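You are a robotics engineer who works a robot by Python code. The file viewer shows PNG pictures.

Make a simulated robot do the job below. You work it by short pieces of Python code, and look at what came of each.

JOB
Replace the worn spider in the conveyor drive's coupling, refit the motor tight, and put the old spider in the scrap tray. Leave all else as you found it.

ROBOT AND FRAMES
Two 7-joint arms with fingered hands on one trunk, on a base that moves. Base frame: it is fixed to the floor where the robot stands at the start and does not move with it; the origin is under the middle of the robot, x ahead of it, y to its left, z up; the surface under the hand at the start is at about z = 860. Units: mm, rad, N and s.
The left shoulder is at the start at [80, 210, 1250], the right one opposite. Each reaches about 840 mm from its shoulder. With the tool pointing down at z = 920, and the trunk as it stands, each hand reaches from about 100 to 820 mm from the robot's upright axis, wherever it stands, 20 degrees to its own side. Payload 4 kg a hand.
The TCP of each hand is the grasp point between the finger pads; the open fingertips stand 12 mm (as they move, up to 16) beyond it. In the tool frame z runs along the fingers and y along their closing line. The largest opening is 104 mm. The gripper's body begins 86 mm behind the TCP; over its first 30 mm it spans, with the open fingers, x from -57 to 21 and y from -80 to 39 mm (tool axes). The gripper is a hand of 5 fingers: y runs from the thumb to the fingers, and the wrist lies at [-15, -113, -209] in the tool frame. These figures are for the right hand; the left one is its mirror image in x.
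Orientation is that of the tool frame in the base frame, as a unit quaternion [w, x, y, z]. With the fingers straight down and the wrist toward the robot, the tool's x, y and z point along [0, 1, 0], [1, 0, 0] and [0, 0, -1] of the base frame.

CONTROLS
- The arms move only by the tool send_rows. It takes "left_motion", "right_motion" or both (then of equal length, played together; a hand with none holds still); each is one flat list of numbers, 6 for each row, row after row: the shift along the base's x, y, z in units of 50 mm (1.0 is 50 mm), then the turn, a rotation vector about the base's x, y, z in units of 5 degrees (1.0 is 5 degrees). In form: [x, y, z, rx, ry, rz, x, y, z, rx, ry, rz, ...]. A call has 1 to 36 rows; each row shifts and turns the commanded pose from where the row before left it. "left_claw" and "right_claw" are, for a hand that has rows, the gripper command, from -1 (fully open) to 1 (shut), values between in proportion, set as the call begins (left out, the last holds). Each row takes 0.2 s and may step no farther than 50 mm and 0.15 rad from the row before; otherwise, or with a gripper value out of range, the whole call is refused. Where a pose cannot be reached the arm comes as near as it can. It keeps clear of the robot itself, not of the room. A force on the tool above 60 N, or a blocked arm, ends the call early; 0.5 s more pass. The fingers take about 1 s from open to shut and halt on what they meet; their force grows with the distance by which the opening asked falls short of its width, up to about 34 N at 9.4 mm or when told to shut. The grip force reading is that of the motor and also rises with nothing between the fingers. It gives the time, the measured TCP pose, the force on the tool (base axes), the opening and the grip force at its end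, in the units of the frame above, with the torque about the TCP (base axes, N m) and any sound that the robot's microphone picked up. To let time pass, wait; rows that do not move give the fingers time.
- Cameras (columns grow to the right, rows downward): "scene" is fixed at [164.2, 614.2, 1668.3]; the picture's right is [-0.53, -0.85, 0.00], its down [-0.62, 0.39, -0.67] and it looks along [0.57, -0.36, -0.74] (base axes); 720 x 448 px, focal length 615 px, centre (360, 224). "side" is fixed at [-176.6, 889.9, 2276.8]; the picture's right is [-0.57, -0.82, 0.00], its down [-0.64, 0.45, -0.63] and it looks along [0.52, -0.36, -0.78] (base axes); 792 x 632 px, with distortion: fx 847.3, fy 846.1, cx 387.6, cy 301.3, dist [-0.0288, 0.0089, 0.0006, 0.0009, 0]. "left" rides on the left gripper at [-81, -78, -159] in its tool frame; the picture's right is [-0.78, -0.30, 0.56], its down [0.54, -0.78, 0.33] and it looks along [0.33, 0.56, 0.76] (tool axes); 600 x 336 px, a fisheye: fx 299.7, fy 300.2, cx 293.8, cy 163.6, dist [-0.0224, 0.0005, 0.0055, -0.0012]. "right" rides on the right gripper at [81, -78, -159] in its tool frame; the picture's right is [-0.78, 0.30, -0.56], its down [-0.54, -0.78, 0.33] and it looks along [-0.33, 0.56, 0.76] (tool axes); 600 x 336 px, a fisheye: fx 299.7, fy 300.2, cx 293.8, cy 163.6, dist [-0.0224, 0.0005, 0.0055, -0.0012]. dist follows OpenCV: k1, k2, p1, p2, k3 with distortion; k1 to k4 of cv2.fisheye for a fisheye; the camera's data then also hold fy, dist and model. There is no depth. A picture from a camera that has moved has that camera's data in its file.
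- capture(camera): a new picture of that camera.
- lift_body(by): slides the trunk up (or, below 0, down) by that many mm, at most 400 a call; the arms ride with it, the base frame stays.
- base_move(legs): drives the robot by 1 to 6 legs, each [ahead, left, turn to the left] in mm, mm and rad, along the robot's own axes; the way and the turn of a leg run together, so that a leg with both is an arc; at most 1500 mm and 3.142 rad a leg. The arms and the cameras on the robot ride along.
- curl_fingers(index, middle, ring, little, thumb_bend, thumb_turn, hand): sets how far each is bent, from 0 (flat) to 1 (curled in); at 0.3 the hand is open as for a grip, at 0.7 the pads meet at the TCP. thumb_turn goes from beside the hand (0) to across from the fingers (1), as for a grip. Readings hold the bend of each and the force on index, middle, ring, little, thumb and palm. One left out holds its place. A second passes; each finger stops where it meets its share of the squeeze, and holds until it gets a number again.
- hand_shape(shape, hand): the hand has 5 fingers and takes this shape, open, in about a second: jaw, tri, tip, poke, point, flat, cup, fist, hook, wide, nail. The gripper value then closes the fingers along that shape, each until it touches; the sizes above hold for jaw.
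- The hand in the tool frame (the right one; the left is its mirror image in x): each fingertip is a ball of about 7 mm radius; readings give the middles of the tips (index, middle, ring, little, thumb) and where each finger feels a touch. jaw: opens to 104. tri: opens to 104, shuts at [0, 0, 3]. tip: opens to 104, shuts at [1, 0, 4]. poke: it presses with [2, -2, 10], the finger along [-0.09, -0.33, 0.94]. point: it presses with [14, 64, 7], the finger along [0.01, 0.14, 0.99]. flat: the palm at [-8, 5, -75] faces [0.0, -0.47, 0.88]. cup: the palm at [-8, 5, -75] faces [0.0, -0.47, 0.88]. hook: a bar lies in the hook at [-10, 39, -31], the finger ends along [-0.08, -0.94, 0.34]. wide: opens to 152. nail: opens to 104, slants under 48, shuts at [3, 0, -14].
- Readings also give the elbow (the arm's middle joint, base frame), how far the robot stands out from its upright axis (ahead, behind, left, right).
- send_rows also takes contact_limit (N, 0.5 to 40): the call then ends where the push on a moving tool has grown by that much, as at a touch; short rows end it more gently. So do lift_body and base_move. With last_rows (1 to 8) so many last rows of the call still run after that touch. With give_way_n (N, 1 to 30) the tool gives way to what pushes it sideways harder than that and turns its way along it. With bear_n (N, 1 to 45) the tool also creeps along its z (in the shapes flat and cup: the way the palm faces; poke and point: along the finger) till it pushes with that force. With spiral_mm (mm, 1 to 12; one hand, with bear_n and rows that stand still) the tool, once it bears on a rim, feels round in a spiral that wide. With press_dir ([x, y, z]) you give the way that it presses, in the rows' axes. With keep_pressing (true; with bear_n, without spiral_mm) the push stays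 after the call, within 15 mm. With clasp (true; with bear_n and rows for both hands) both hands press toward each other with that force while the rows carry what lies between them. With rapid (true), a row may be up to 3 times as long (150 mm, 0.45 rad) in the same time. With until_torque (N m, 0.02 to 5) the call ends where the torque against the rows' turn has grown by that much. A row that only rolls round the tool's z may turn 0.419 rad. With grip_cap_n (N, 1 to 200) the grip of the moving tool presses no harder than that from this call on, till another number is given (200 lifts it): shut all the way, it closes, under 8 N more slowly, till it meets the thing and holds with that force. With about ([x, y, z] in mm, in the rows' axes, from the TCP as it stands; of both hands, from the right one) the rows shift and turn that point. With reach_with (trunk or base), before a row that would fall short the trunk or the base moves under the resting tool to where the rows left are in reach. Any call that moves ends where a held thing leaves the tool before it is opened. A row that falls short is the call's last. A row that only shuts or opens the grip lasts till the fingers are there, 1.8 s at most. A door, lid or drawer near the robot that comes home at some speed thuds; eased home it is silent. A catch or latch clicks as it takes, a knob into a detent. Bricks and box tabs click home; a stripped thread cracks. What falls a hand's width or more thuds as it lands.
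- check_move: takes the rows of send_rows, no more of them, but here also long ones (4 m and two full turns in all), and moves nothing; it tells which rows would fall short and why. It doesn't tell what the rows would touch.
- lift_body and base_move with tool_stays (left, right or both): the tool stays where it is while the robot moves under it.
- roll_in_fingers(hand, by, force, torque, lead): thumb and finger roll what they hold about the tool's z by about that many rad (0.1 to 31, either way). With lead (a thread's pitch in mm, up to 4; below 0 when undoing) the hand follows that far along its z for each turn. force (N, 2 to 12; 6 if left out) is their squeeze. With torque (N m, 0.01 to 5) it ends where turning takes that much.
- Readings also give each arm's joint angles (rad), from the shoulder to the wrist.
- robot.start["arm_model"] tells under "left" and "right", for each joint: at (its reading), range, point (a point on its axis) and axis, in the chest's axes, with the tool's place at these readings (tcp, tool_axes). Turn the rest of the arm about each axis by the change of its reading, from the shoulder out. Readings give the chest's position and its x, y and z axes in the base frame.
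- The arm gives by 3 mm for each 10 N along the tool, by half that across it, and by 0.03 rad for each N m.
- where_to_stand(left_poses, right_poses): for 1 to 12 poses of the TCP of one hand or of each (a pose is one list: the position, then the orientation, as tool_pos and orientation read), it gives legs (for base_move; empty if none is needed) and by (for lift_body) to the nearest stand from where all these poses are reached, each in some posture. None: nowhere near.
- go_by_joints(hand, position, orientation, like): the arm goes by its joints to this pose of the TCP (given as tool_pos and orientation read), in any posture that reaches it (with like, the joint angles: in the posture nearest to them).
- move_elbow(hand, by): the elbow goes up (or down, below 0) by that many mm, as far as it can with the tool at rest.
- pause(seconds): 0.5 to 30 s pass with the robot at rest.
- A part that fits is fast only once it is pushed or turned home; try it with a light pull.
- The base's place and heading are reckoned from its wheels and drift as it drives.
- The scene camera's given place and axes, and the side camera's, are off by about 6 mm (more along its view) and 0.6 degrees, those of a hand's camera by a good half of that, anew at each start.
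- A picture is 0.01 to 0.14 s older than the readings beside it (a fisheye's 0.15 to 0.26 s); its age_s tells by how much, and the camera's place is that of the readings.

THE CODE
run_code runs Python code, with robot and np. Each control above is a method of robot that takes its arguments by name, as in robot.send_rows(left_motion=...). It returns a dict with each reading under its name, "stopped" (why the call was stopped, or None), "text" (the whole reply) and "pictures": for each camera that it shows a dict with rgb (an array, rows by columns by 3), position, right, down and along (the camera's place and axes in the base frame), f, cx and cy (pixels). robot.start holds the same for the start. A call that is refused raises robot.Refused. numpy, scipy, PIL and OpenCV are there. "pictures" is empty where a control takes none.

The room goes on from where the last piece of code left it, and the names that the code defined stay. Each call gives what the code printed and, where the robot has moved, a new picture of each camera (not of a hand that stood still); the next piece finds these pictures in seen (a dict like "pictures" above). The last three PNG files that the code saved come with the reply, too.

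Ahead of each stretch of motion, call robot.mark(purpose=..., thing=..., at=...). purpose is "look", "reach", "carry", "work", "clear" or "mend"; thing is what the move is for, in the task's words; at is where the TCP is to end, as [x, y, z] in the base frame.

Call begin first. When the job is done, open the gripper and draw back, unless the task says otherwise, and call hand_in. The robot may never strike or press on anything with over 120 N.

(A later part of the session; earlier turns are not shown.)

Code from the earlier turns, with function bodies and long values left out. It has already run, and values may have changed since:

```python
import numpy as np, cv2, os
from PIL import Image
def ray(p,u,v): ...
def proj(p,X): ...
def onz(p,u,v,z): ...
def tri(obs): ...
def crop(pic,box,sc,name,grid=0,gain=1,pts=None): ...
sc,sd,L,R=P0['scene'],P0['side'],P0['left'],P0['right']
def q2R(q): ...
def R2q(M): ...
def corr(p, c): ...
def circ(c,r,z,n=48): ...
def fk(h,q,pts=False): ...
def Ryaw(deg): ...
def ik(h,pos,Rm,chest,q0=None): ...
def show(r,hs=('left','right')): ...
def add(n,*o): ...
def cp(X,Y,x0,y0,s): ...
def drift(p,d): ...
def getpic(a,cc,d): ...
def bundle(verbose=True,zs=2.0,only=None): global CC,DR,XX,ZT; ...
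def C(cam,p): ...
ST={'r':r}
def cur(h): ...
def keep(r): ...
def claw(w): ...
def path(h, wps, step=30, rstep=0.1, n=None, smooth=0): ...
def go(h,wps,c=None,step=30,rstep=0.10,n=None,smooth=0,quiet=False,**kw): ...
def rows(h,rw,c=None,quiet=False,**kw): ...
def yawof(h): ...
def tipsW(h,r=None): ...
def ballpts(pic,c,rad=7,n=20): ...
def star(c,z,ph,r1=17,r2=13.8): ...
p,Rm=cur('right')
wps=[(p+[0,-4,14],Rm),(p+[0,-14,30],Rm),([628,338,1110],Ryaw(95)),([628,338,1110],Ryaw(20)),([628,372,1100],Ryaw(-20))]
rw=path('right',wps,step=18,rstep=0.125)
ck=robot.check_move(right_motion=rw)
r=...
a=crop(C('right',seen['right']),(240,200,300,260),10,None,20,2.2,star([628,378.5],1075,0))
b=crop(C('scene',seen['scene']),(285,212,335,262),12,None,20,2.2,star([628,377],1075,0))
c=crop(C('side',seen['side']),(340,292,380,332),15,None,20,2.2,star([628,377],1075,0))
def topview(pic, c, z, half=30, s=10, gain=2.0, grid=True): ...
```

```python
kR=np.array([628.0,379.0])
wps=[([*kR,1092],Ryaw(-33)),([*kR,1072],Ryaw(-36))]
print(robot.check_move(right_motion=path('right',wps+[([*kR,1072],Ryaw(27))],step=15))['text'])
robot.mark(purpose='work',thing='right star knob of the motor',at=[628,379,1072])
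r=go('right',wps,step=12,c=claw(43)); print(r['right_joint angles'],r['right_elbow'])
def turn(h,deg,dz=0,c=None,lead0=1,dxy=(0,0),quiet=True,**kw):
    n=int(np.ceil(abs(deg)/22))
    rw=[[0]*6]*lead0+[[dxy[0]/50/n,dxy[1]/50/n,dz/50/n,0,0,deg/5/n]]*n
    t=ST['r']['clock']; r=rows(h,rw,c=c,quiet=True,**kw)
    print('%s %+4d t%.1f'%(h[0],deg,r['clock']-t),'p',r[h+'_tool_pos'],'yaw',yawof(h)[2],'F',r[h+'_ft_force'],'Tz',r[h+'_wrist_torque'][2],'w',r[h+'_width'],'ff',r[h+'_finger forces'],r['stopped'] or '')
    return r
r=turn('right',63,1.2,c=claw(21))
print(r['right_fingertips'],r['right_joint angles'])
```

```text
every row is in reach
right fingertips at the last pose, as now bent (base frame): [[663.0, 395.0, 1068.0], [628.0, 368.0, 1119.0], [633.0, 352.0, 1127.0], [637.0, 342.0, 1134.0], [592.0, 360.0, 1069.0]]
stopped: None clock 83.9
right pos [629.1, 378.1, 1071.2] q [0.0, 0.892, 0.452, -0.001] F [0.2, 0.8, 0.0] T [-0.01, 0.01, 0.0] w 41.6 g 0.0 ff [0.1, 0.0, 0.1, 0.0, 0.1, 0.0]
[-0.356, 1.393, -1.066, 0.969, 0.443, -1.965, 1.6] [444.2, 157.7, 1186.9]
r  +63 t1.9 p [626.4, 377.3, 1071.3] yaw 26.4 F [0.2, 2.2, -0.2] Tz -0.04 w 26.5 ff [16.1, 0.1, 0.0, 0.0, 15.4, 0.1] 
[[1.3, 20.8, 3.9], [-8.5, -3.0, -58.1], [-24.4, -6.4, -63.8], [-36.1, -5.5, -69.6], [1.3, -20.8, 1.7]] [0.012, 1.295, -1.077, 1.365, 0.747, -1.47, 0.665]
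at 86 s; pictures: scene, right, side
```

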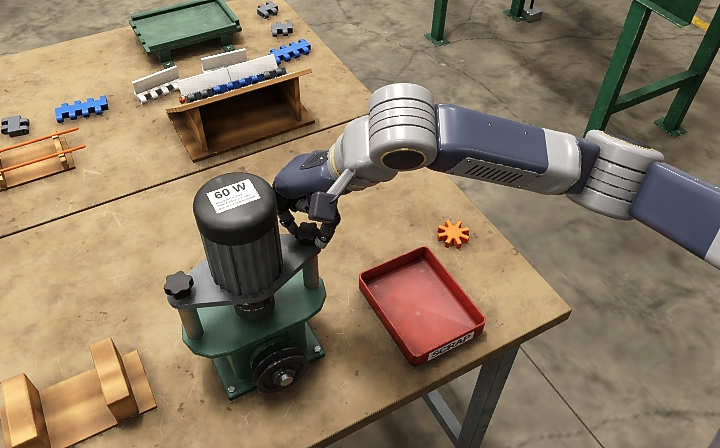

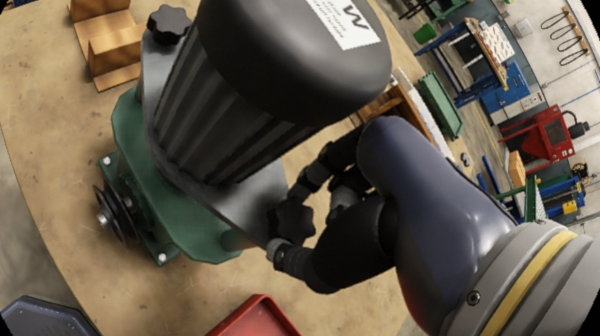

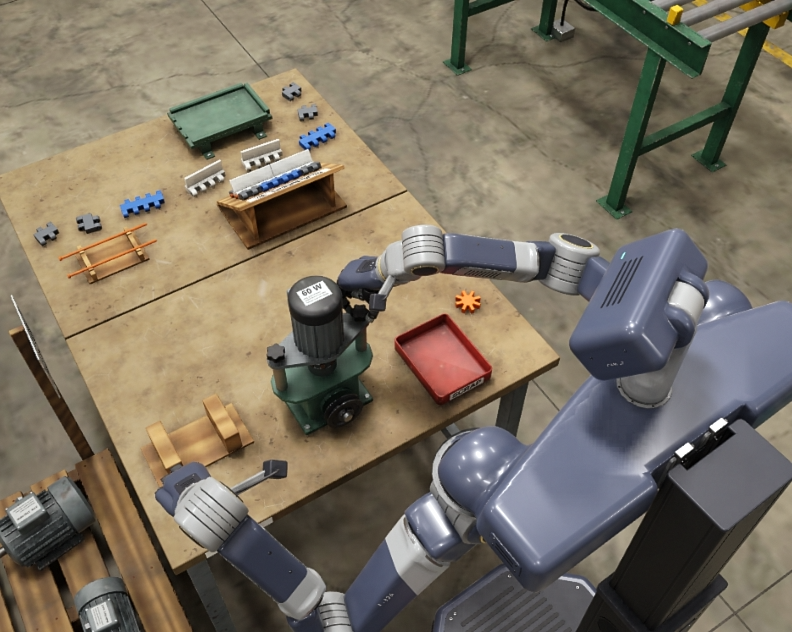

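```python
NS={'right':1,'left':0}
def pix_z(h,cam,pic): pass
r=turn('right',-60,-1.0,c=claw(43),dxy=(0.3,0.7))
for i in range(6):
    r=turn('right',60,2.5,c=claw(21)); NS['right']+=1
    if r['stopped'] or r['right_width']<22 or i==5: break
    r=turn('right',-60,-2.3,c=claw(43))
    if r['stopped']: break
print(r['text'])
crop(C('right',r['pictures']['right']),(240,160,350,280),8,'a.png',20,2.2,star([628,379],1075,56))
crop(C('scene',r['pictures']['scene']),(270,190,350,270),10,'b.png',20,2.2,star([628,377],1074,56))
```

```text
r  -60 t2.1 p [627.7, 379.2, 1071.8] yaw -33.44 F [0.1, 0.4, 0.9] Tz -0.02 w 42.2 ff [0.0, 0.0, 0.0, 0.0, 0.1, 0.0] 
r  +60 t1.7 p [628.2, 378.5, 1073.1] yaw 26.82 F [-1.9, -1.1, -3.8] Tz 0.0 w 24.9 ff [13.0, 0.1, 0.0, 0.0, 15.0, 0.0] 
r  -60 t2.5 p [629.0, 379.2, 1071.6] yaw -33.64 F [0.2, 0.3, -0.1] Tz 0.01 w 42.7 ff [0.0, 0.0, 0.1, 0.0, 0.0, 0.0] 
r  +60 t2.0 p [629.5, 378.3, 1073.0] yaw 26.82 F [-1.4, -0.3, -2.4] Tz 0.0 w 27.0 ff [14.8, 0.1, 0.0, 0.0, 16.0, 0.0] 
r  -60 t2.1 p [628.7, 378.3, 1072.8] yaw -33.69 F [-0.3, 0.6, 0.2] Tz 0.01 w 41.8 ff [0.0, 0.0, 0.0, 0.0, 0.1, 0.0] 
r  +60 t1.7 p [629.3, 377.5, 1073.0] yaw 26.81 F [-1.5, -1.3, -3.2] Tz -0.04 w 24.6 ff [12.1, 0.1, 0.0, 0.0, 13.9, 0.1] 
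r  -60 t2.1 p [629.3, 379.4, 1072.1] yaw -33.38 F [0.6, -0.4, -0.1] Tz 0.01 w 41.8 ff [0.0, 0.1, 0.1, 0.0, 0.0, 0.0] 
r  +60 t1.7 p [628.1, 378.0, 1073.3] yaw 26.56 F [-0.5, -1.2, -3.1] Tz 0.02 w 25.1 ff [8.8, 0.0, 0.0, 0.0, 10.5, 0.1] 
r  -60 t2.1 p [627.7, 378.6, 1072.1] yaw -33.44 F [0.3, -0.7, -0.7] Tz 0.02 w 42.1 ff [0.0, 0.1, 0.1, 0.1, 0.1, 0.0] 
r  +60 t1.9 p [628.7, 377.6, 1072.3] yaw 26.97 F [0.3, -1.8, -0.6] Tz -0.04 w 26.1 ff [12.3, 0.0, 0.0, 0.1, 13.2, 0.1] 
r  -60 t2.1 p [628.2, 379.3, 1071.4] yaw -33.69 F [0.1, 0.8, 0.3] Tz 0.01 w 42.4 ff [0.0, 0.0, 0.0, 0.0, 0.0, 0.0] 
r  +60 t1.9 p [628.5, 379.7, 1072.8] yaw 26.66 F [0.1, -2.5, -2.3] Tz -0.02 w 26.7 ff [15.2, 0.0, 0.0, 0.0, 16.2, 0.0] 
clock: 109.7
left_tool_pos: [417.0, 788.0, 1117.7]
left_orientation: [0.0, 0.709, 0.706, -0.002]
left_ft_force: [0.0, -0.2, -0.9]
left_wrist_torque: [0.01, 0.0, 0.0]
left_width: 103.5
left_grasp_force: 0.0
left_shape: jaw
left_bend: [0.3, 0.3, 0.3, 0.3, 0.3, 0.97]
left_finger forces: [0.0, 0.0, 0.0, 0.0, 0.0, 0.0]
left_fingertips: [[-6.0, 58.0, 3.1], [11.1, 59.3, 4.5], [28.5, 59.8, 1.1], [42.6, 56.6, -18.9], [-0.2, -59.6, 2.8]]
left_joint angles: [1.48, 0.963, -0.412, 1.78, 1.087, -2.014, -0.342]
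left_elbow: [178.7, 729.6, 1064.6]
right_tool_pos: [628.5, 379.7, 1072.8]
right_orientation: [0.0, 0.525, 0.851, -0.001]
right_ft_force: [0.1, -2.5, -2.3]
right_wrist_torque: [-0.02, 0.04, -0.02]
right_width: 26.7
right_grasp_force: 20.5
right_shape: tip
right_bend: [0.6, 1.0, 1.0, 1.0, 0.58, 1.0]
right_finger forces: [15.2, 0.0, 0.0, 0.0, 16.2, 0.0]
right_fingertips: [[0.0, 20.2, 3.8], [-7.8, -3.4, -58.3], [-24.7, -5.5, -64.1], [-36.7, -6.5, -70.1], [0.9, -22.2, 3.1]]
right_touch: [[-0.3, 15.6, 3.2], -, -, -, [0.2, -17.6, 2.7]]
right_joint angles: [0.005, 1.286, -1.059, 1.354, 0.74, -1.471, 0.649]
right_elbow: [442.6, 55.3, 1153.5]
right joints allow a turn about the tool's z of: [1.745, -1.745]
trunk travel left (down, up): [-625.0, 215.0]
robot x, y, heading: [78.3, 283.6, -0.007]
stands out: [599.0, 270.0, 568.0, 296.0]
chest position: [84.8, 287.6, 1250.5]
chest axes: [[1.0, -0.0045, -0.0029], [0.0045, 1.0, -0.0012], [0.0029, 0.0012, 1.0]]
Traceback (most recent call last):
  File "code22", line 11, in <module>
    crop(C('right',r['pictures']['right']),(240,160,350,280),8,'a.png',20,2.2,star([628,379],1075,56))
                   ~~~~~~~~~~~~~^^^^^^^^^
KeyError: 'right'
at 110 s; pictures: scene, side
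```

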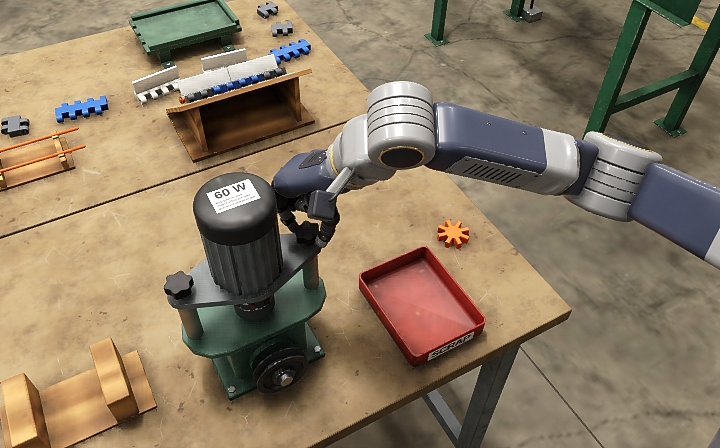

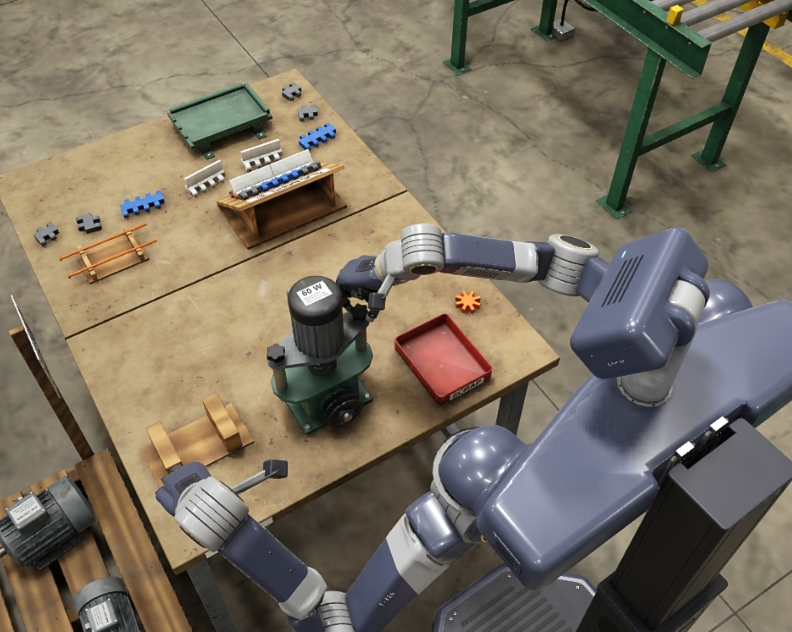

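```python
def cap(cam):
    x=robot.capture(camera=cam); return x['pictures'][cam]
pr=cap('right'); ps=cap('scene')
crop(C('right',pr),(240,160,350,280),8,'a.png',20,2.2,star([628,378],1075,56))
a=crop(C('scene',ps),(285,205,335,260),14,None,20,2.2,star([628,377],1074,56))
b=crop(C('scene',sc),(285,205,335,260),14,None,20,2.2,star([628,377],1074,26))
Image.fromarray(np.hstack([a,b])).save('b.png')
```

```text
at 110 s; pictures: a.png, b.png
```

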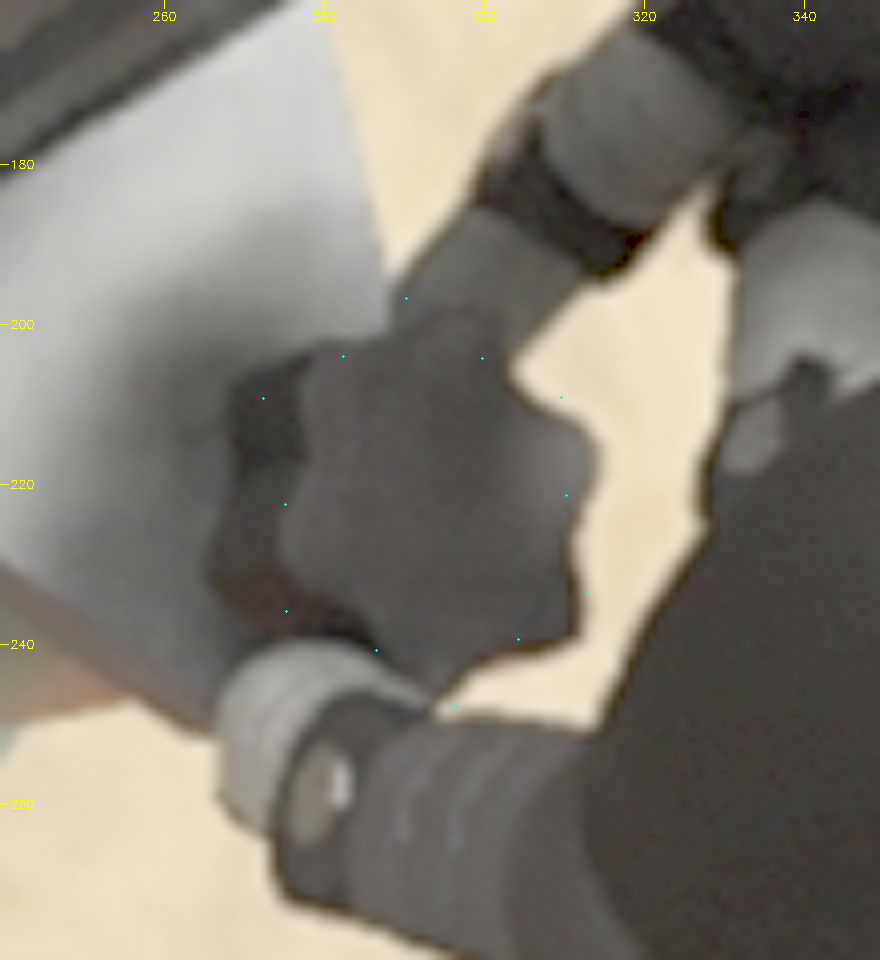

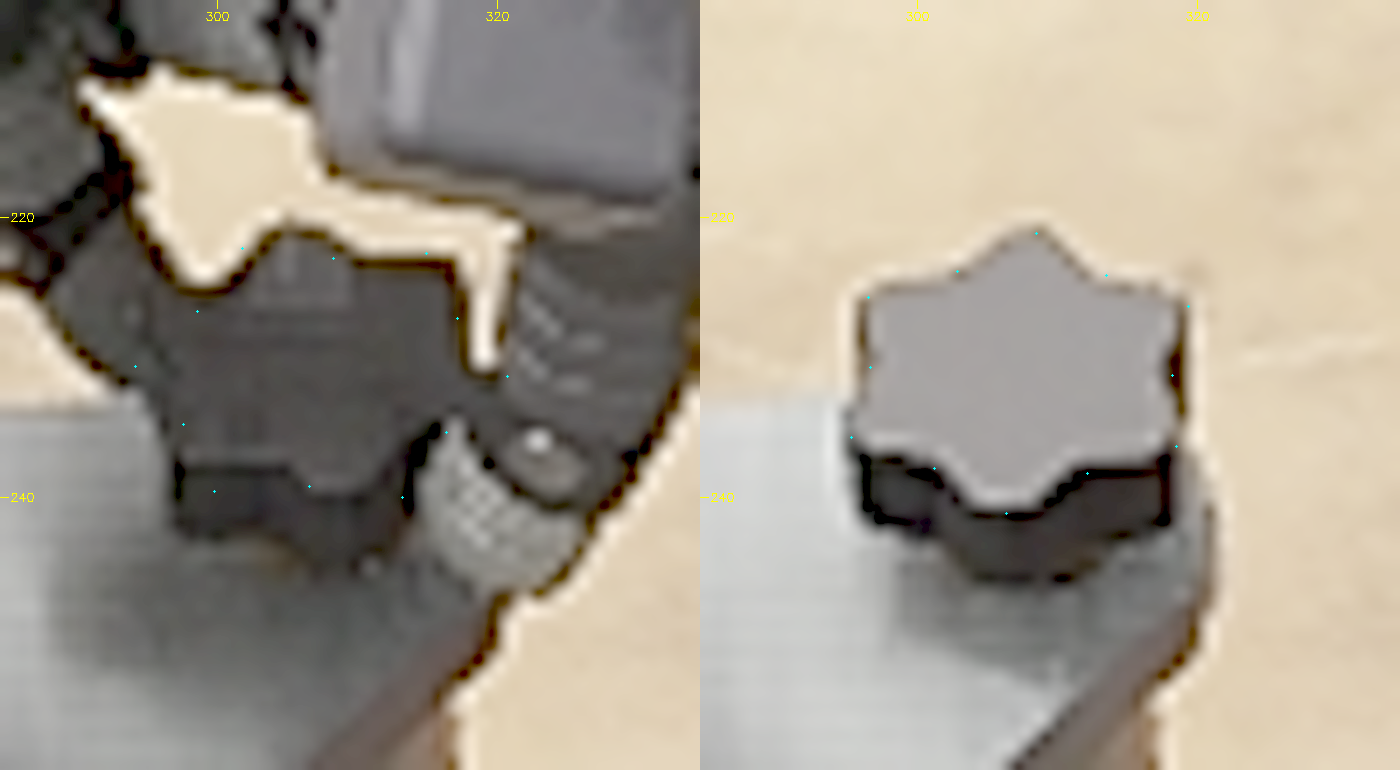

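```python
ims=[]
def snap(c=(628,377),z=1075): ims.append(topview(C('scene',cap('scene')),c,z,25,6))
snap()
for i in range(3):
    r=turn('right',-60,1072.5-ST['r']['right_tool_pos'][2]-0.7,c=claw(44)); snap()
    r=turn('right',60,2.5,c=claw(20)); NS['right']+=1; snap()
    if r['stopped'] or r['right_width']<22: break
ims.append(ims[0]*0)
Image.fromarray(np.vstack([np.hstack(ims[:4]),np.hstack(ims[4:8])])).save('a.png')
```

```text
r  -60 t2.1 p [627.3, 378.6, 1073.7] yaw -33.28 F [0.2, 0.8, 0.5] Tz 0.0 w 43.6 ff [0.0, 0.1, 0.0, 0.0, 0.0, 0.0] 
r  +60 t1.9 p [628.1, 378.6, 1073.7] yaw 26.56 F [-1.5, 0.0, -1.8] Tz 0.0 w 23.3 ff [14.1, 0.1, 0.0, 0.0, 14.9, 0.0] 
r  -60 t2.2 p [627.3, 378.4, 1073.8] yaw -33.54 F [-0.2, 0.6, -1.0] Tz -0.02 w 43.4 ff [0.1, 0.0, 0.1, 0.1, 0.0, 0.1] 
r  +60 t1.9 p [629.0, 377.8, 1074.7] yaw 26.82 F [0.7, -1.9, -3.5] Tz -0.07 w 25.8 ff [15.9, 0.0, 0.0, 0.0, 17.0, 0.1] 
r  -60 t3.5 p [628.6, 380.2, 1073.2] yaw -33.13 F [0.5, 0.7, -0.1] Tz -0.01 w 44.0 ff [0.0, 0.1, 0.0, 0.0, 0.0, 0.1] 
r  +60 t1.7 p [627.8, 378.4, 1073.4] yaw 26.91 F [0.3, -2.2, -3.0] Tz -0.01 w 24.5 ff [17.5, 0.1, 0.0, 0.0, 18.4, 0.1]
at 123 s; pictures: scene, side, a.png
```

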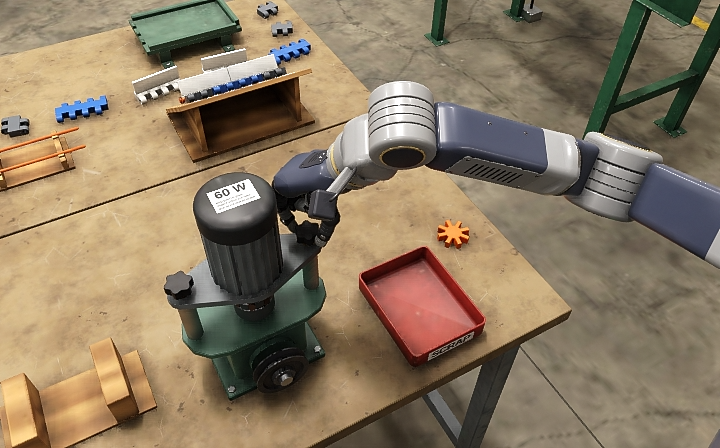

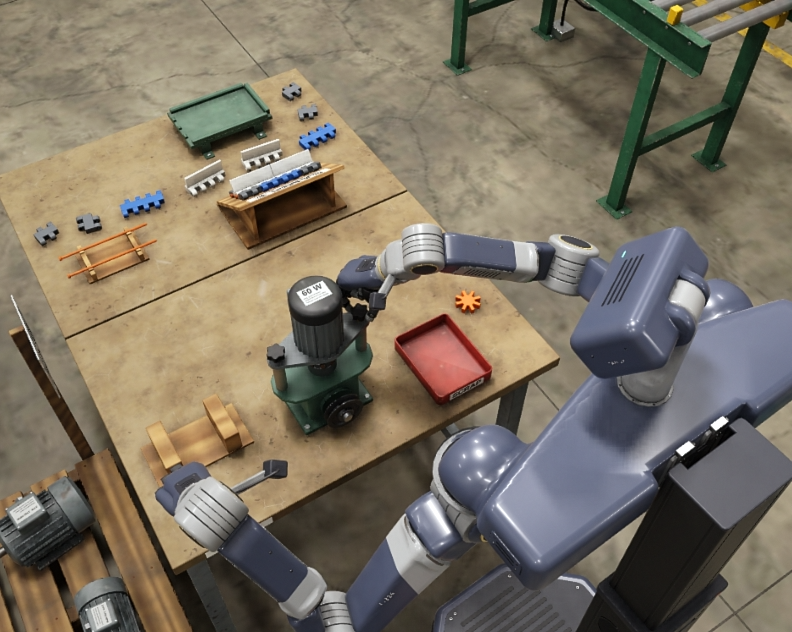

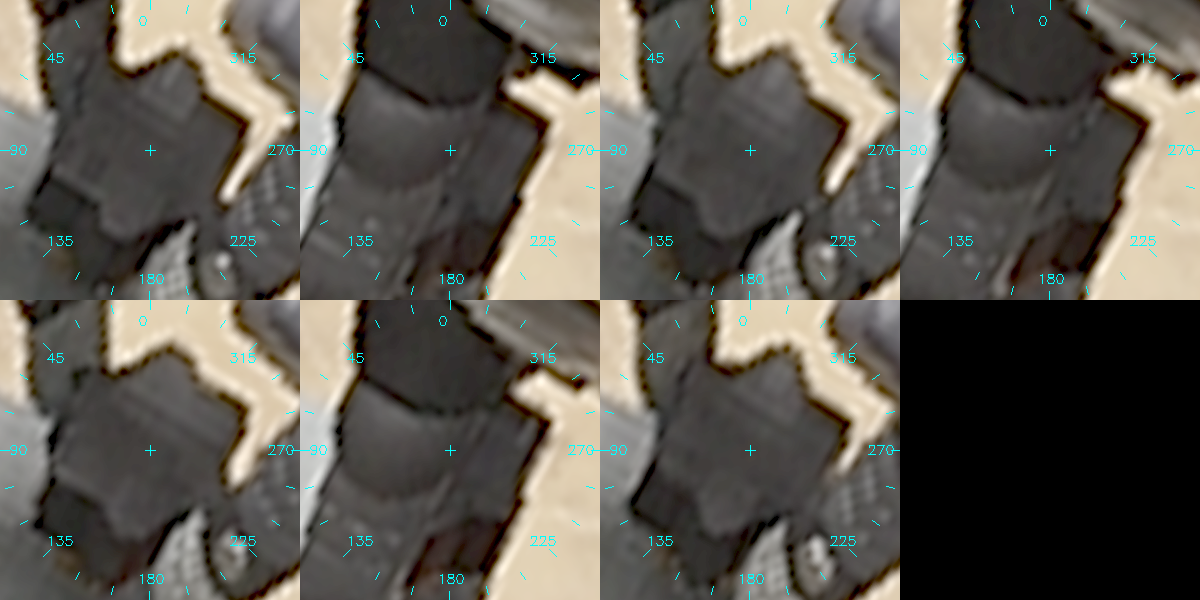

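```python
def undo(h,nmax,k,z0,sgnstart=None,rise=0.2):
    # starts holding at the end of a stroke; ends holding. returns True if the knob came free
    zo=None
    for i in range(nmax):
        zt=z0+rise*NS[h]
        dz=(zt-ST['r'][h+'_tool_pos'][2]-1.0) if zo is None else -2.5+rise+0.5*(zt-zo)
        dxy=(0,0) if zo is None else 0.4*(np.array(k)-po[:2])
        r=turn(h,-60,dz,c=claw(44),dxy=dxy); po=np.array(r[h+'_tool_pos']); zo=po[2]
        if r['stopped']: return None
        r=turn(h,60,2.5,c=claw(20)); NS[h]+=1
        if r['stopped'] or r[h+'_width']<21.5: return None
        if r[h+'_ft_force'][2]>-1.2:
            r=rows(h,[[0,0,2.5/50,0,0,0],[0]*6,[0]*6],quiet=True); print('   test',r[h+'_tool_pos'],r[h+'_mean force'],r[h+'_width'])
            if r[h+'_mean force'][2]>-1.5: return True
            zo=zo+2.5
            zo=None
    return False
res=undo('right',14,[628,378.5],1071.8); print(res,NS)
pr=cap('right'); ps=cap('scene')
crop(C('right',pr),(240,160,350,280),8,'a.png',20,2.2,star([628,378],1075,46))
crop(C('scene',ps),(285,205,335,260),14,'b.png',20,2.2,star([628,377],1074,46))
```

```text
r  -60 t2.7 p [627.8, 378.5, 1074.6] yaw -33.13 F [-0.1, 0.5, 0.3] Tz 0.01 w 44.0 ff [0.1, 0.1, 0.0, 0.0, 0.1, 0.0] 
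r  +60 t1.9 p [627.9, 380.6, 1075.3] yaw 26.91 F [-1.2, -0.5, -3.1] Tz -0.02 w 25.3 ff [12.1, 0.0, 0.1, 0.0, 13.7, 0.0] 
r  -60 t2.2 p [628.8, 378.5, 1074.7] yaw -33.28 F [0.2, -1.2, -0.3] Tz 0.0 w 42.7 ff [0.1, 0.0, 0.0, 0.1, 0.1, 0.1] 
r  +60 t2.0 p [628.6, 379.6, 1075.4] yaw 26.66 F [-1.5, -0.7, -2.0] Tz -0.05 w 24.4 ff [14.1, 0.0, 0.0, 0.0, 15.8, 0.1] 
r  -60 t2.2 p [628.0, 378.3, 1074.5] yaw -33.54 F [-0.2, 0.2, 0.4] Tz 0.01 w 43.0 ff [0.0, 0.1, 0.0, 0.1, 0.0, 0.0] 
r  +60 t1.9 p [628.7, 378.4, 1075.1] yaw 26.91 F [-0.8, -1.7, -4.5] Tz -0.02 w 25.8 ff [20.1, 0.0, 0.1, 0.1, 22.2, 0.0] 
r  -60 t2.5 p [628.6, 378.8, 1074.8] yaw -33.44 F [-0.1, 0.3, -0.3] Tz 0.02 w 42.1 ff [0.1, 0.0, 0.1, 0.0, 0.0, 0.0] 
r  +60 t1.7 p [627.5, 380.5, 1075.4] yaw 26.81 F [-1.0, 2.0, -3.2] Tz 0.07 w 26.8 ff [20.8, 0.1, 0.1, 0.0, 20.6, 0.1] 
r  -60 t2.5 p [627.4, 379.5, 1076.4] yaw -33.54 F [-0.3, 0.3, 0.3] Tz 0.02 w 43.3 ff [0.0, 0.1, 0.0, 0.0, 0.0, 0.1] 
r  +60 t1.9 p [627.0, 378.8, 1076.4] yaw 26.75 F [-1.5, 1.5, -3.9] Tz -0.03 w 26.1 ff [20.1, 0.1, 0.0, 0.0, 22.4, 0.0] 
r  -60 t2.6 p [628.9, 377.6, 1075.2] yaw -33.28 F [-0.4, 0.8, -0.2] Tz -0.03 w 45.5 ff [0.1, 0.0, 0.1, 0.1, 0.0, 0.1] 
r  +60 t1.7 p [627.1, 380.2, 1074.4] yaw 26.66 F [-2.4, -0.6, -2.8] Tz -0.02 w 24.7 ff [19.9, 0.0, 0.0, 0.0, 22.2, 0.0] 
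r  -60 t2.1 p [627.6, 379.8, 1072.9] yaw -33.38 F [-0.2, -0.5, 0.3] Tz 0.0 w 44.9 ff [0.1, 0.0, 0.0, 0.0, 0.0, 0.1] 
r  +60 t1.7 p [626.9, 379.0, 1075.0] yaw 26.97 F [0.1, 2.6, -2.5] Tz 0.04 w 24.9 ff [24.1, 0.0, 0.0, 0.0, 23.0, 0.0] 
r  -60 t2.3 p [627.9, 379.0, 1075.4] yaw -33.54 F [0.2, 0.1, 0.3] Tz -0.04 w 43.6 ff [0.1, 0.0, 0.1, 0.1, 0.1, 0.0] 
r  +60 t1.9 p [628.6, 380.2, 1075.7] yaw 26.91 F [0.8, -1.2, -3.1] Tz 0.08 w 23.9 ff [15.4, 0.1, 0.0, 0.0, 15.2, 0.1] 
r  -60 t2.2 p [628.4, 377.8, 1075.3] yaw -33.38 F [-0.2, 0.6, 0.2] Tz -0.02 w 45.4 ff [0.0, 0.0, 0.0, 0.0, 0.0, 0.0] 
r  +60 t1.7 p [628.0, 375.8, 1076.2] yaw 26.4 F [-1.1, -0.9, -1.6] Tz -0.02 w 27.8 ff [19.1, 0.0, 0.1, 0.0, 20.8, 0.0] 
r  -60 t2.1 p [628.9, 377.5, 1077.1] yaw -33.44 F [-0.1, 0.5, 0.2] Tz 0.05 w 41.7 ff [0.0, 0.0, 0.0, 0.0, 0.1, 0.1] 
r  +60 t1.9 p [629.2, 377.5, 1076.8] yaw 26.56 F [0.5, -2.2, -0.9] Tz -0.01 w 24.7 ff [13.9, 0.0, 0.1, 0.0, 14.7, 0.0] 
   test [628.9, 377.5, 1077.5] [1.69, -0.28, -5.67] 23.3
r  -60 t3.1 p [628.1, 377.1, 1077.7] yaw -33.18 F [-0.1, -0.1, -0.2] Tz -0.04 w 44.7 ff [0.0, 0.0, 0.0, 0.0, 0.0, 0.0] 
r  +60 t1.7 p [628.2, 377.0, 1078.2] yaw 26.81 F [-2.1, -1.4, -1.9] Tz 0.01 w 25.0 ff [19.8, 0.1, 0.0, 0.0, 22.7, 0.0] 
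r  -60 t2.2 p [627.7, 379.4, 1076.0] yaw -33.28 F [-1.3, 0.4, 0.0] Tz 0.01 w 44.5 ff [0.0, 0.1, 0.0, 0.1, 0.0, 0.1] 
r  +60 t1.9 p [627.4, 379.0, 1080.4] yaw 27.07 F [-1.6, -1.5, 0.1] Tz -0.01 w 25.5 ff [21.3, 0.1, 0.0, 0.1, 23.0, 0.0] 
   test [628.4, 378.5, 1081.9] [-0.4, -0.69, -0.37] 27.2
True {'right': 22, 'left': 0}
at 176 s; pictures: scene, right, side, a.png, b.png
```

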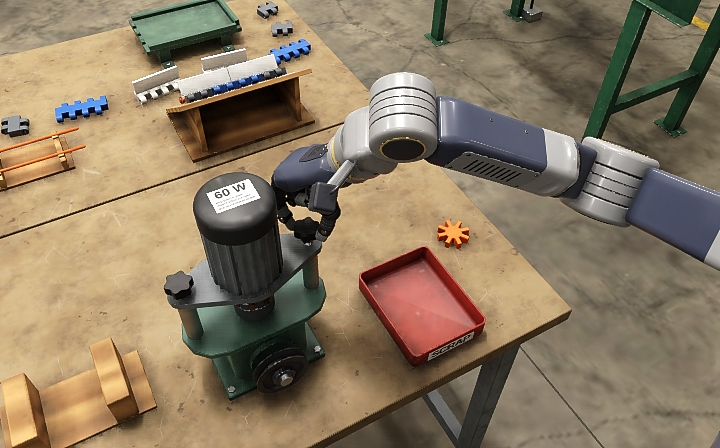

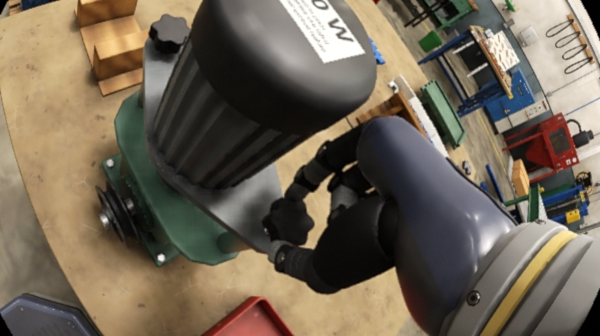

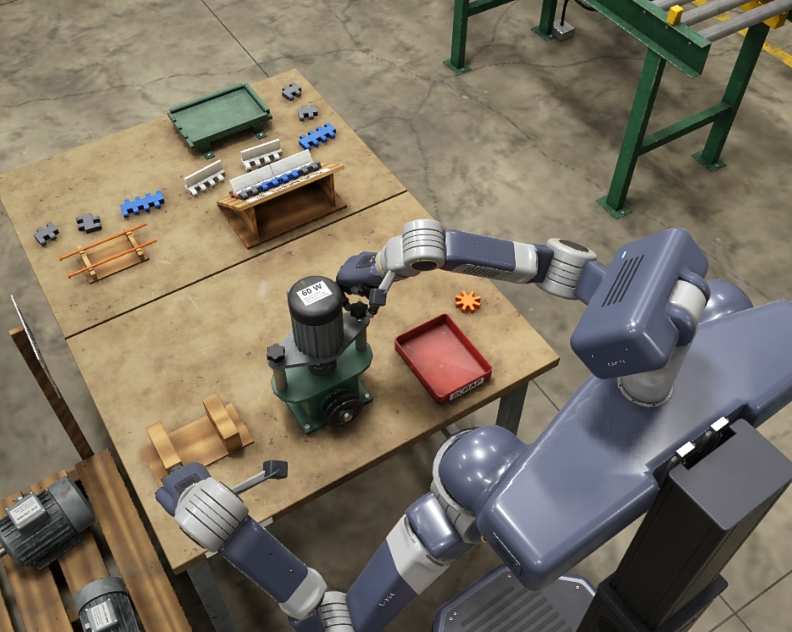

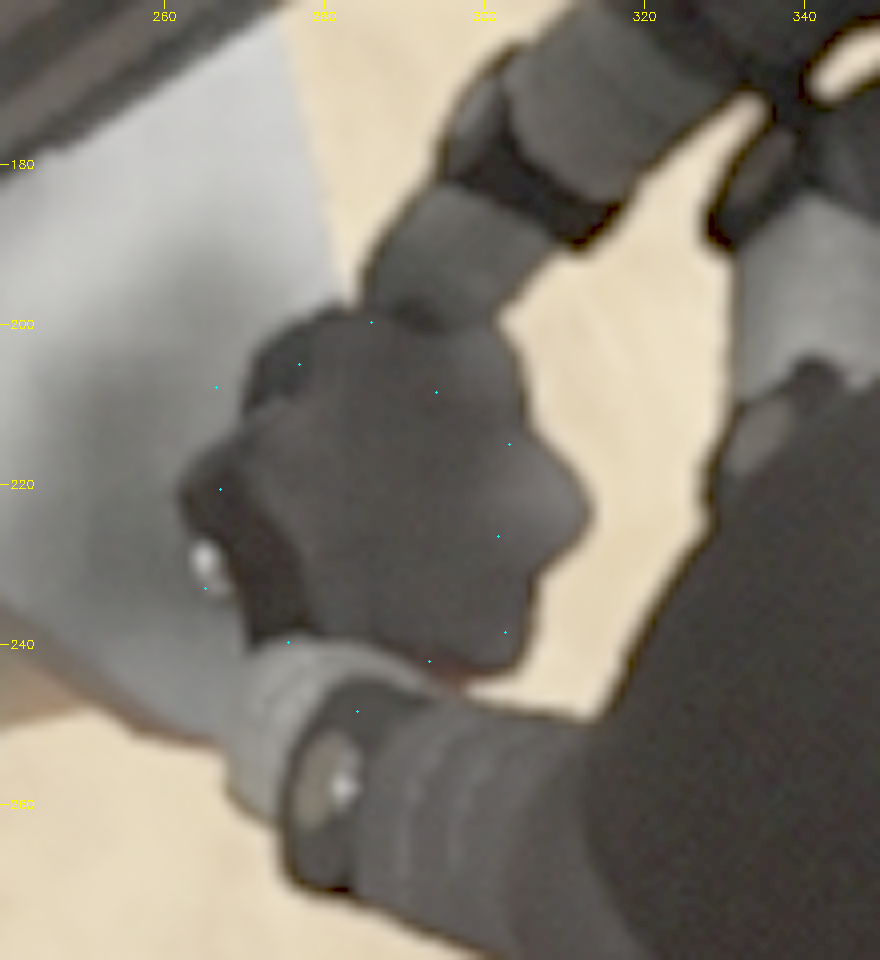

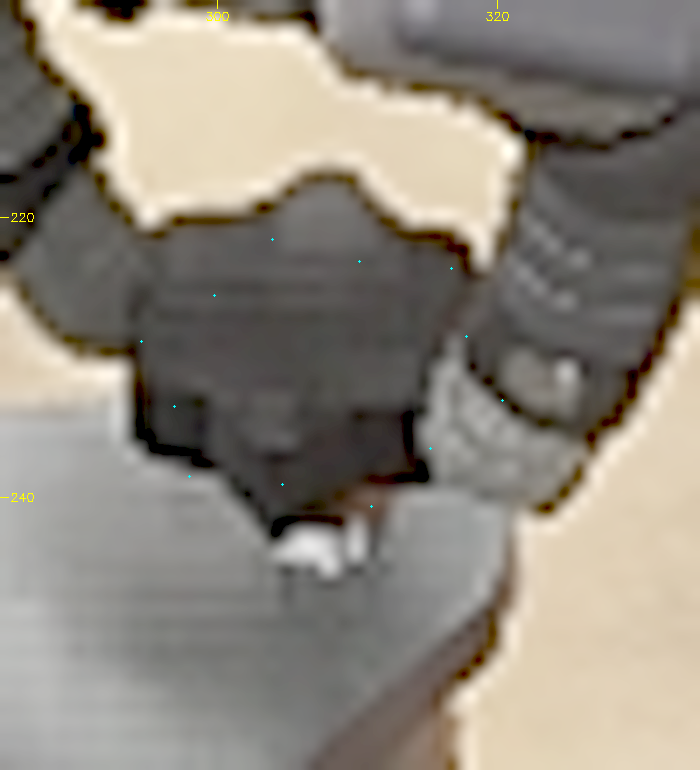

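```python
p,Rm=cur('right'); print(ST['r']['right_fingertips'],ST['r']['right_touch'])
spotR=np.array([752,255.])
wps=[(p+[0,0,16],None),(p+[20,-50,24],None),([*spotR,1050],None),([*spotR,900],None)]
rw=path('right',wps,step=24,smooth=1)
ck=robot.check_move(right_motion=rw); print(ck['text'])
robot.mark(purpose='carry',thing='right star knob of the motor',at=[752,255,882])
r=rows('right',path('right',wps[:1],step=8)+rw[:0])
r=go('right',wps[1:],step=32,smooth=1)
pr=cap('right'); ps=cap('scene'); pd=cap('side')
a=crop(C('scene',ps),(285,215,335,265),12,None,20,1.8,np.vstack([circ([628,377],4,1051,12),circ([628,377],4,1061,12)]))
u,v=proj(C('scene',ps),[[*spotR,890]])[0].astype(int)
b=crop(C('scene',ps),(u-25,v-25,u+25,v+25),12,None,20,1.8,np.array([[*r['right_tool_pos'][:2],z] for z in(900,890,880,870,860)]))
c=crop(C('right',pr),(240,170,340,270),6,None,20,2.2)
Image.fromarray(np.hstack([a,b,c])).save('a.png')
```

```text
[[3.4, 19.7, 4.2], [-8.0, -3.1, -58.1], [-25.0, -5.9, -65.5], [-37.4, -5.8, -70.5], [-2.0, -21.4, 2.5]] [[2.9, 16.3, 4.0], None, None, None, [-1.1, -16.4, 2.3]]
every row is in reach
right fingertips at the last pose, as now bent (base frame): [[768.0, 267.0, 896.0], [753.0, 245.0, 958.0], [758.0, 230.0, 965.0], [763.0, 219.0, 970.0], [734.0, 244.0, 898.0]]
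stopped: None clock 177.4
right pos [627.8, 378.3, 1097.9] q [-0.002, 0.524, 0.851, 0.001] F [-0.7, 0.2, 0.6] T [-0.03, 0.01, -0.02] w 25.7 g 21.5 ff [19.4, 0.0, 0.1, 0.0, 19.4, 0.0]
stopped: None clock 180.5
right pos [752.9, 256.1, 898.4] q [-0.002, 0.524, 0.851, 0.0] F [0.1, 0.6, -0.2] T [-0.02, -0.02, -0.01] w 25.4 g 19.9 ff [16.6, 0.0, 0.0, 0.1, 16.6, 0.0]
at 180 s; pictures: scene, right, side, a.png
```

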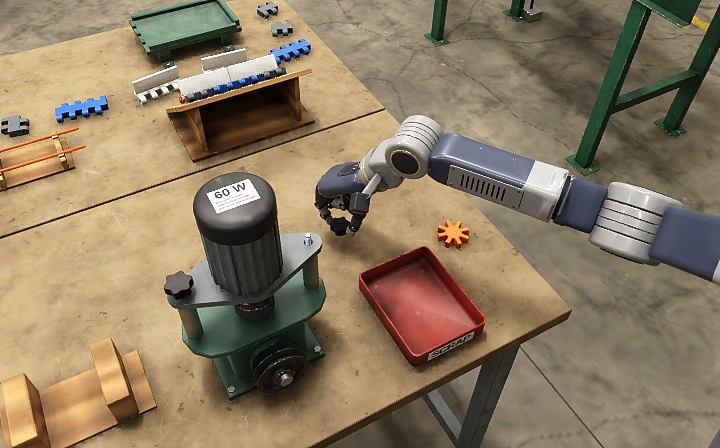

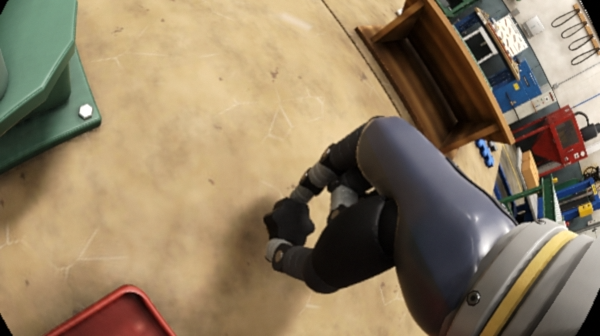

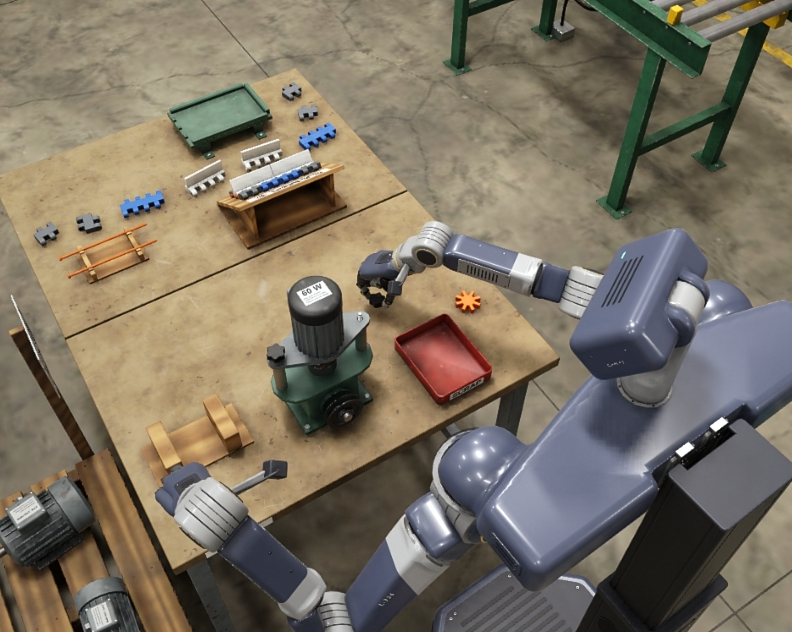

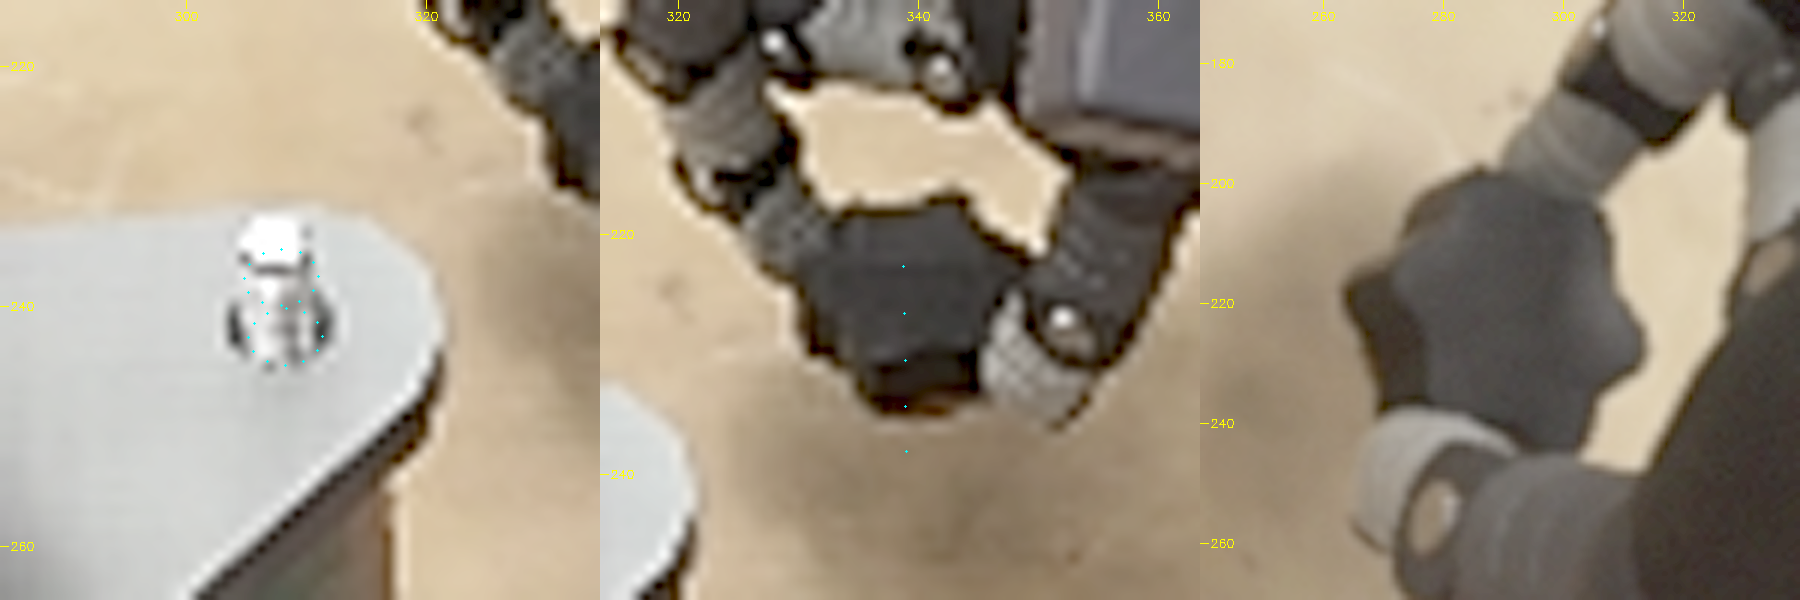

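```python
SC_stud=ps; SD_stud=pd
r=rows('right',[[0,0,-4/50,0,0,0]]*3+[[0,0,-2/50,0,0,0]]*8,contact_limit=2.5)
print(r['text'][:200]); print(r['right_fingertips'])
```

```text
stopped: stopped in row 10 (right hand): the force on the tool changed by as much as was asked; the commanded pose now lies on the row's line, as far along as the tool got clock 182.9
right pos [753.5, 256.3, 878.7] q [-0.002, 0.524, 0.851, 0.0] F [0.5, 0.2, 0.4] T [0.03, 0.01, 0.04] w 25.8 g 25.5 ff [22.8, 0.1, 0.0, 0.1, 22.8, 0.0]
clock: 182.9
left_tool_pos: [415.3, 787.7, 1117.4]
left_orientation: [0.0, 0.709, 0.706, -0.001]
left_ft_force: [-0.3, -0.7, -0.5]
left_wrist_torque: [0.03, -0.01, 0.0]
left_width: 103.5
left_grasp_fo
[[0.5, 19.9, 3.4], [-8.0, -3.1, -58.1], [-25.0, -5.9, -65.5], [-37.4, -5.8, -70.5], [1.9, -21.4, 2.8]]
at 183 s; pictures: scene, right, side
```

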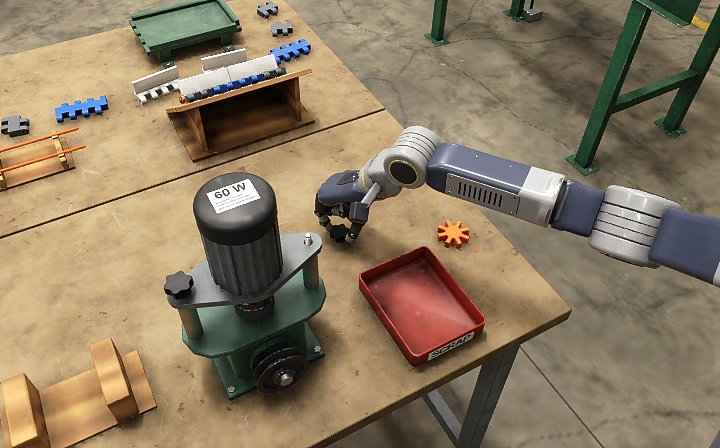

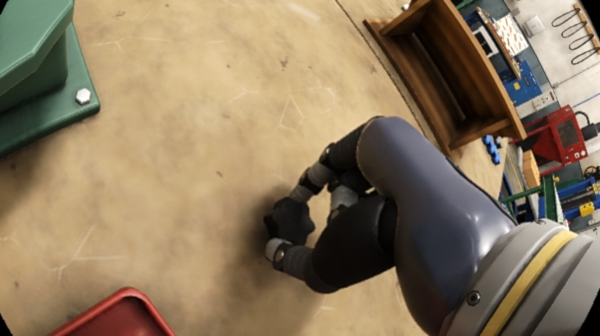

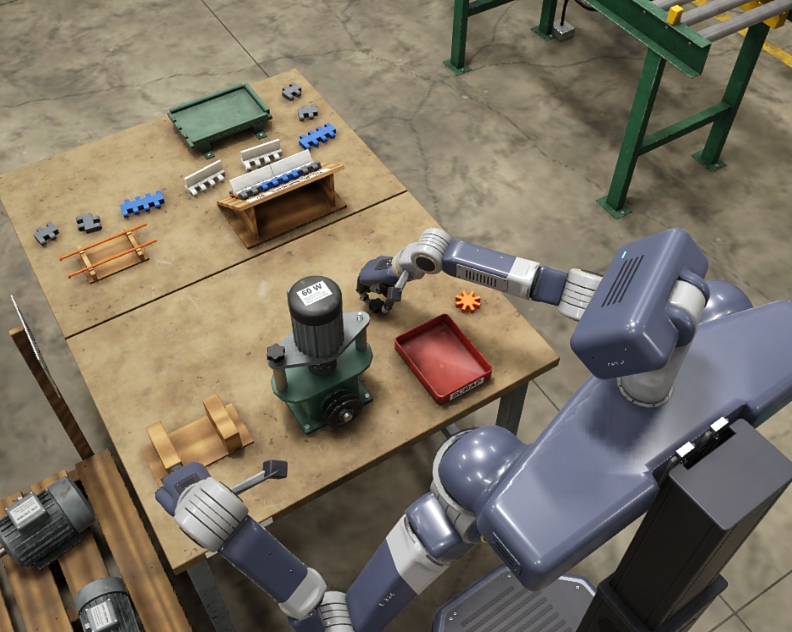

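```python
KR_table=cur('right')
robot.mark(purpose='clear',thing='right star knob of the motor',at=[700,240,1040])
p,Rm=cur('right')
r=rows('right',[[0]*6,[0,0,.15,0,0,0],[0,0,.35,0,0,0]],c=claw(50))
kL=np.array([638.3,548.3])
robot.mark(purpose='reach',thing='left star knob of the motor',at=[638,548,1072])
r=keep(robot.hand_shape(shape='tip',hand='left'))
wl=[([600,610,1125],Ryaw(-20)),([*kL,1105],Ryaw(-33.4))]
wr=[([720,245,1000],Ryaw(20)),([660,235,1060],Ryaw(10))]
n=14
a=path('left',wl,n=n,smooth=1);b=path('right',wr,n=n,smooth=1)
ck=robot.check_move(left_motion=a,right_motion=b);print(ck['text'])
if ck['text'].startswith('every row'):
    r=keep(robot.send_rows(left_motion=a,right_motion=b,left_claw=claw(50)));show(r);print(r['left_joint angles'],r['left_elbow'])
```

```text
stopped: None clock 184.8
right pos [752.1, 254.0, 903.3] q [-0.002, 0.525, 0.851, 0.001] F [0.4, -0.3, 0.8] T [0.01, 0.0, 0.02] w 50.5 g 0.0 ff [0.1, 0.0, 0.0, 0.0, 0.1, 0.0]
every row is in reach
left fingertips at the last pose, as now bent (base frame): [[686.0, 515.0, 1103.0], [640.0, 557.0, 1148.0], [646.0, 572.0, 1156.0], [650.0, 582.0, 1163.0], [589.0, 580.0, 1103.0]]
right fingertips at the last pose, as now bent (base frame): [[691.0, 243.0, 1055.0], [657.0, 227.0, 1106.0], [657.0, 211.0, 1114.0], [658.0, 199.0, 1121.0], [627.0, 232.0, 1056.0]]
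stopped: None clock 189.6
left pos [638.4, 546.8, 1103.9] q [0.0, 0.881, 0.473, 0.001] F [0.6, -0.4, 0.6] T [0.02, 0.0, 0.03] w 49.9 g 0.1 ff [0.1, 0.0, 0.1, 0.0, 0.1, 0.1]
right pos [661.4, 234.3, 1059.4] q [0.004, 0.642, 0.767, -0.002] F [-0.3, 0.0, -0.3] T [0.0, -0.01, 0.0] w 50.1 g 0.1 ff [0.0, 0.0, 0.0, 0.0, 0.1, 0.0]
[0.873, 1.215, -0.862, 1.496, 1.216, -1.559, -0.206] [332.7, 713.6, 1133.5]
at 190 s; pictures: scene, right, left, side
```

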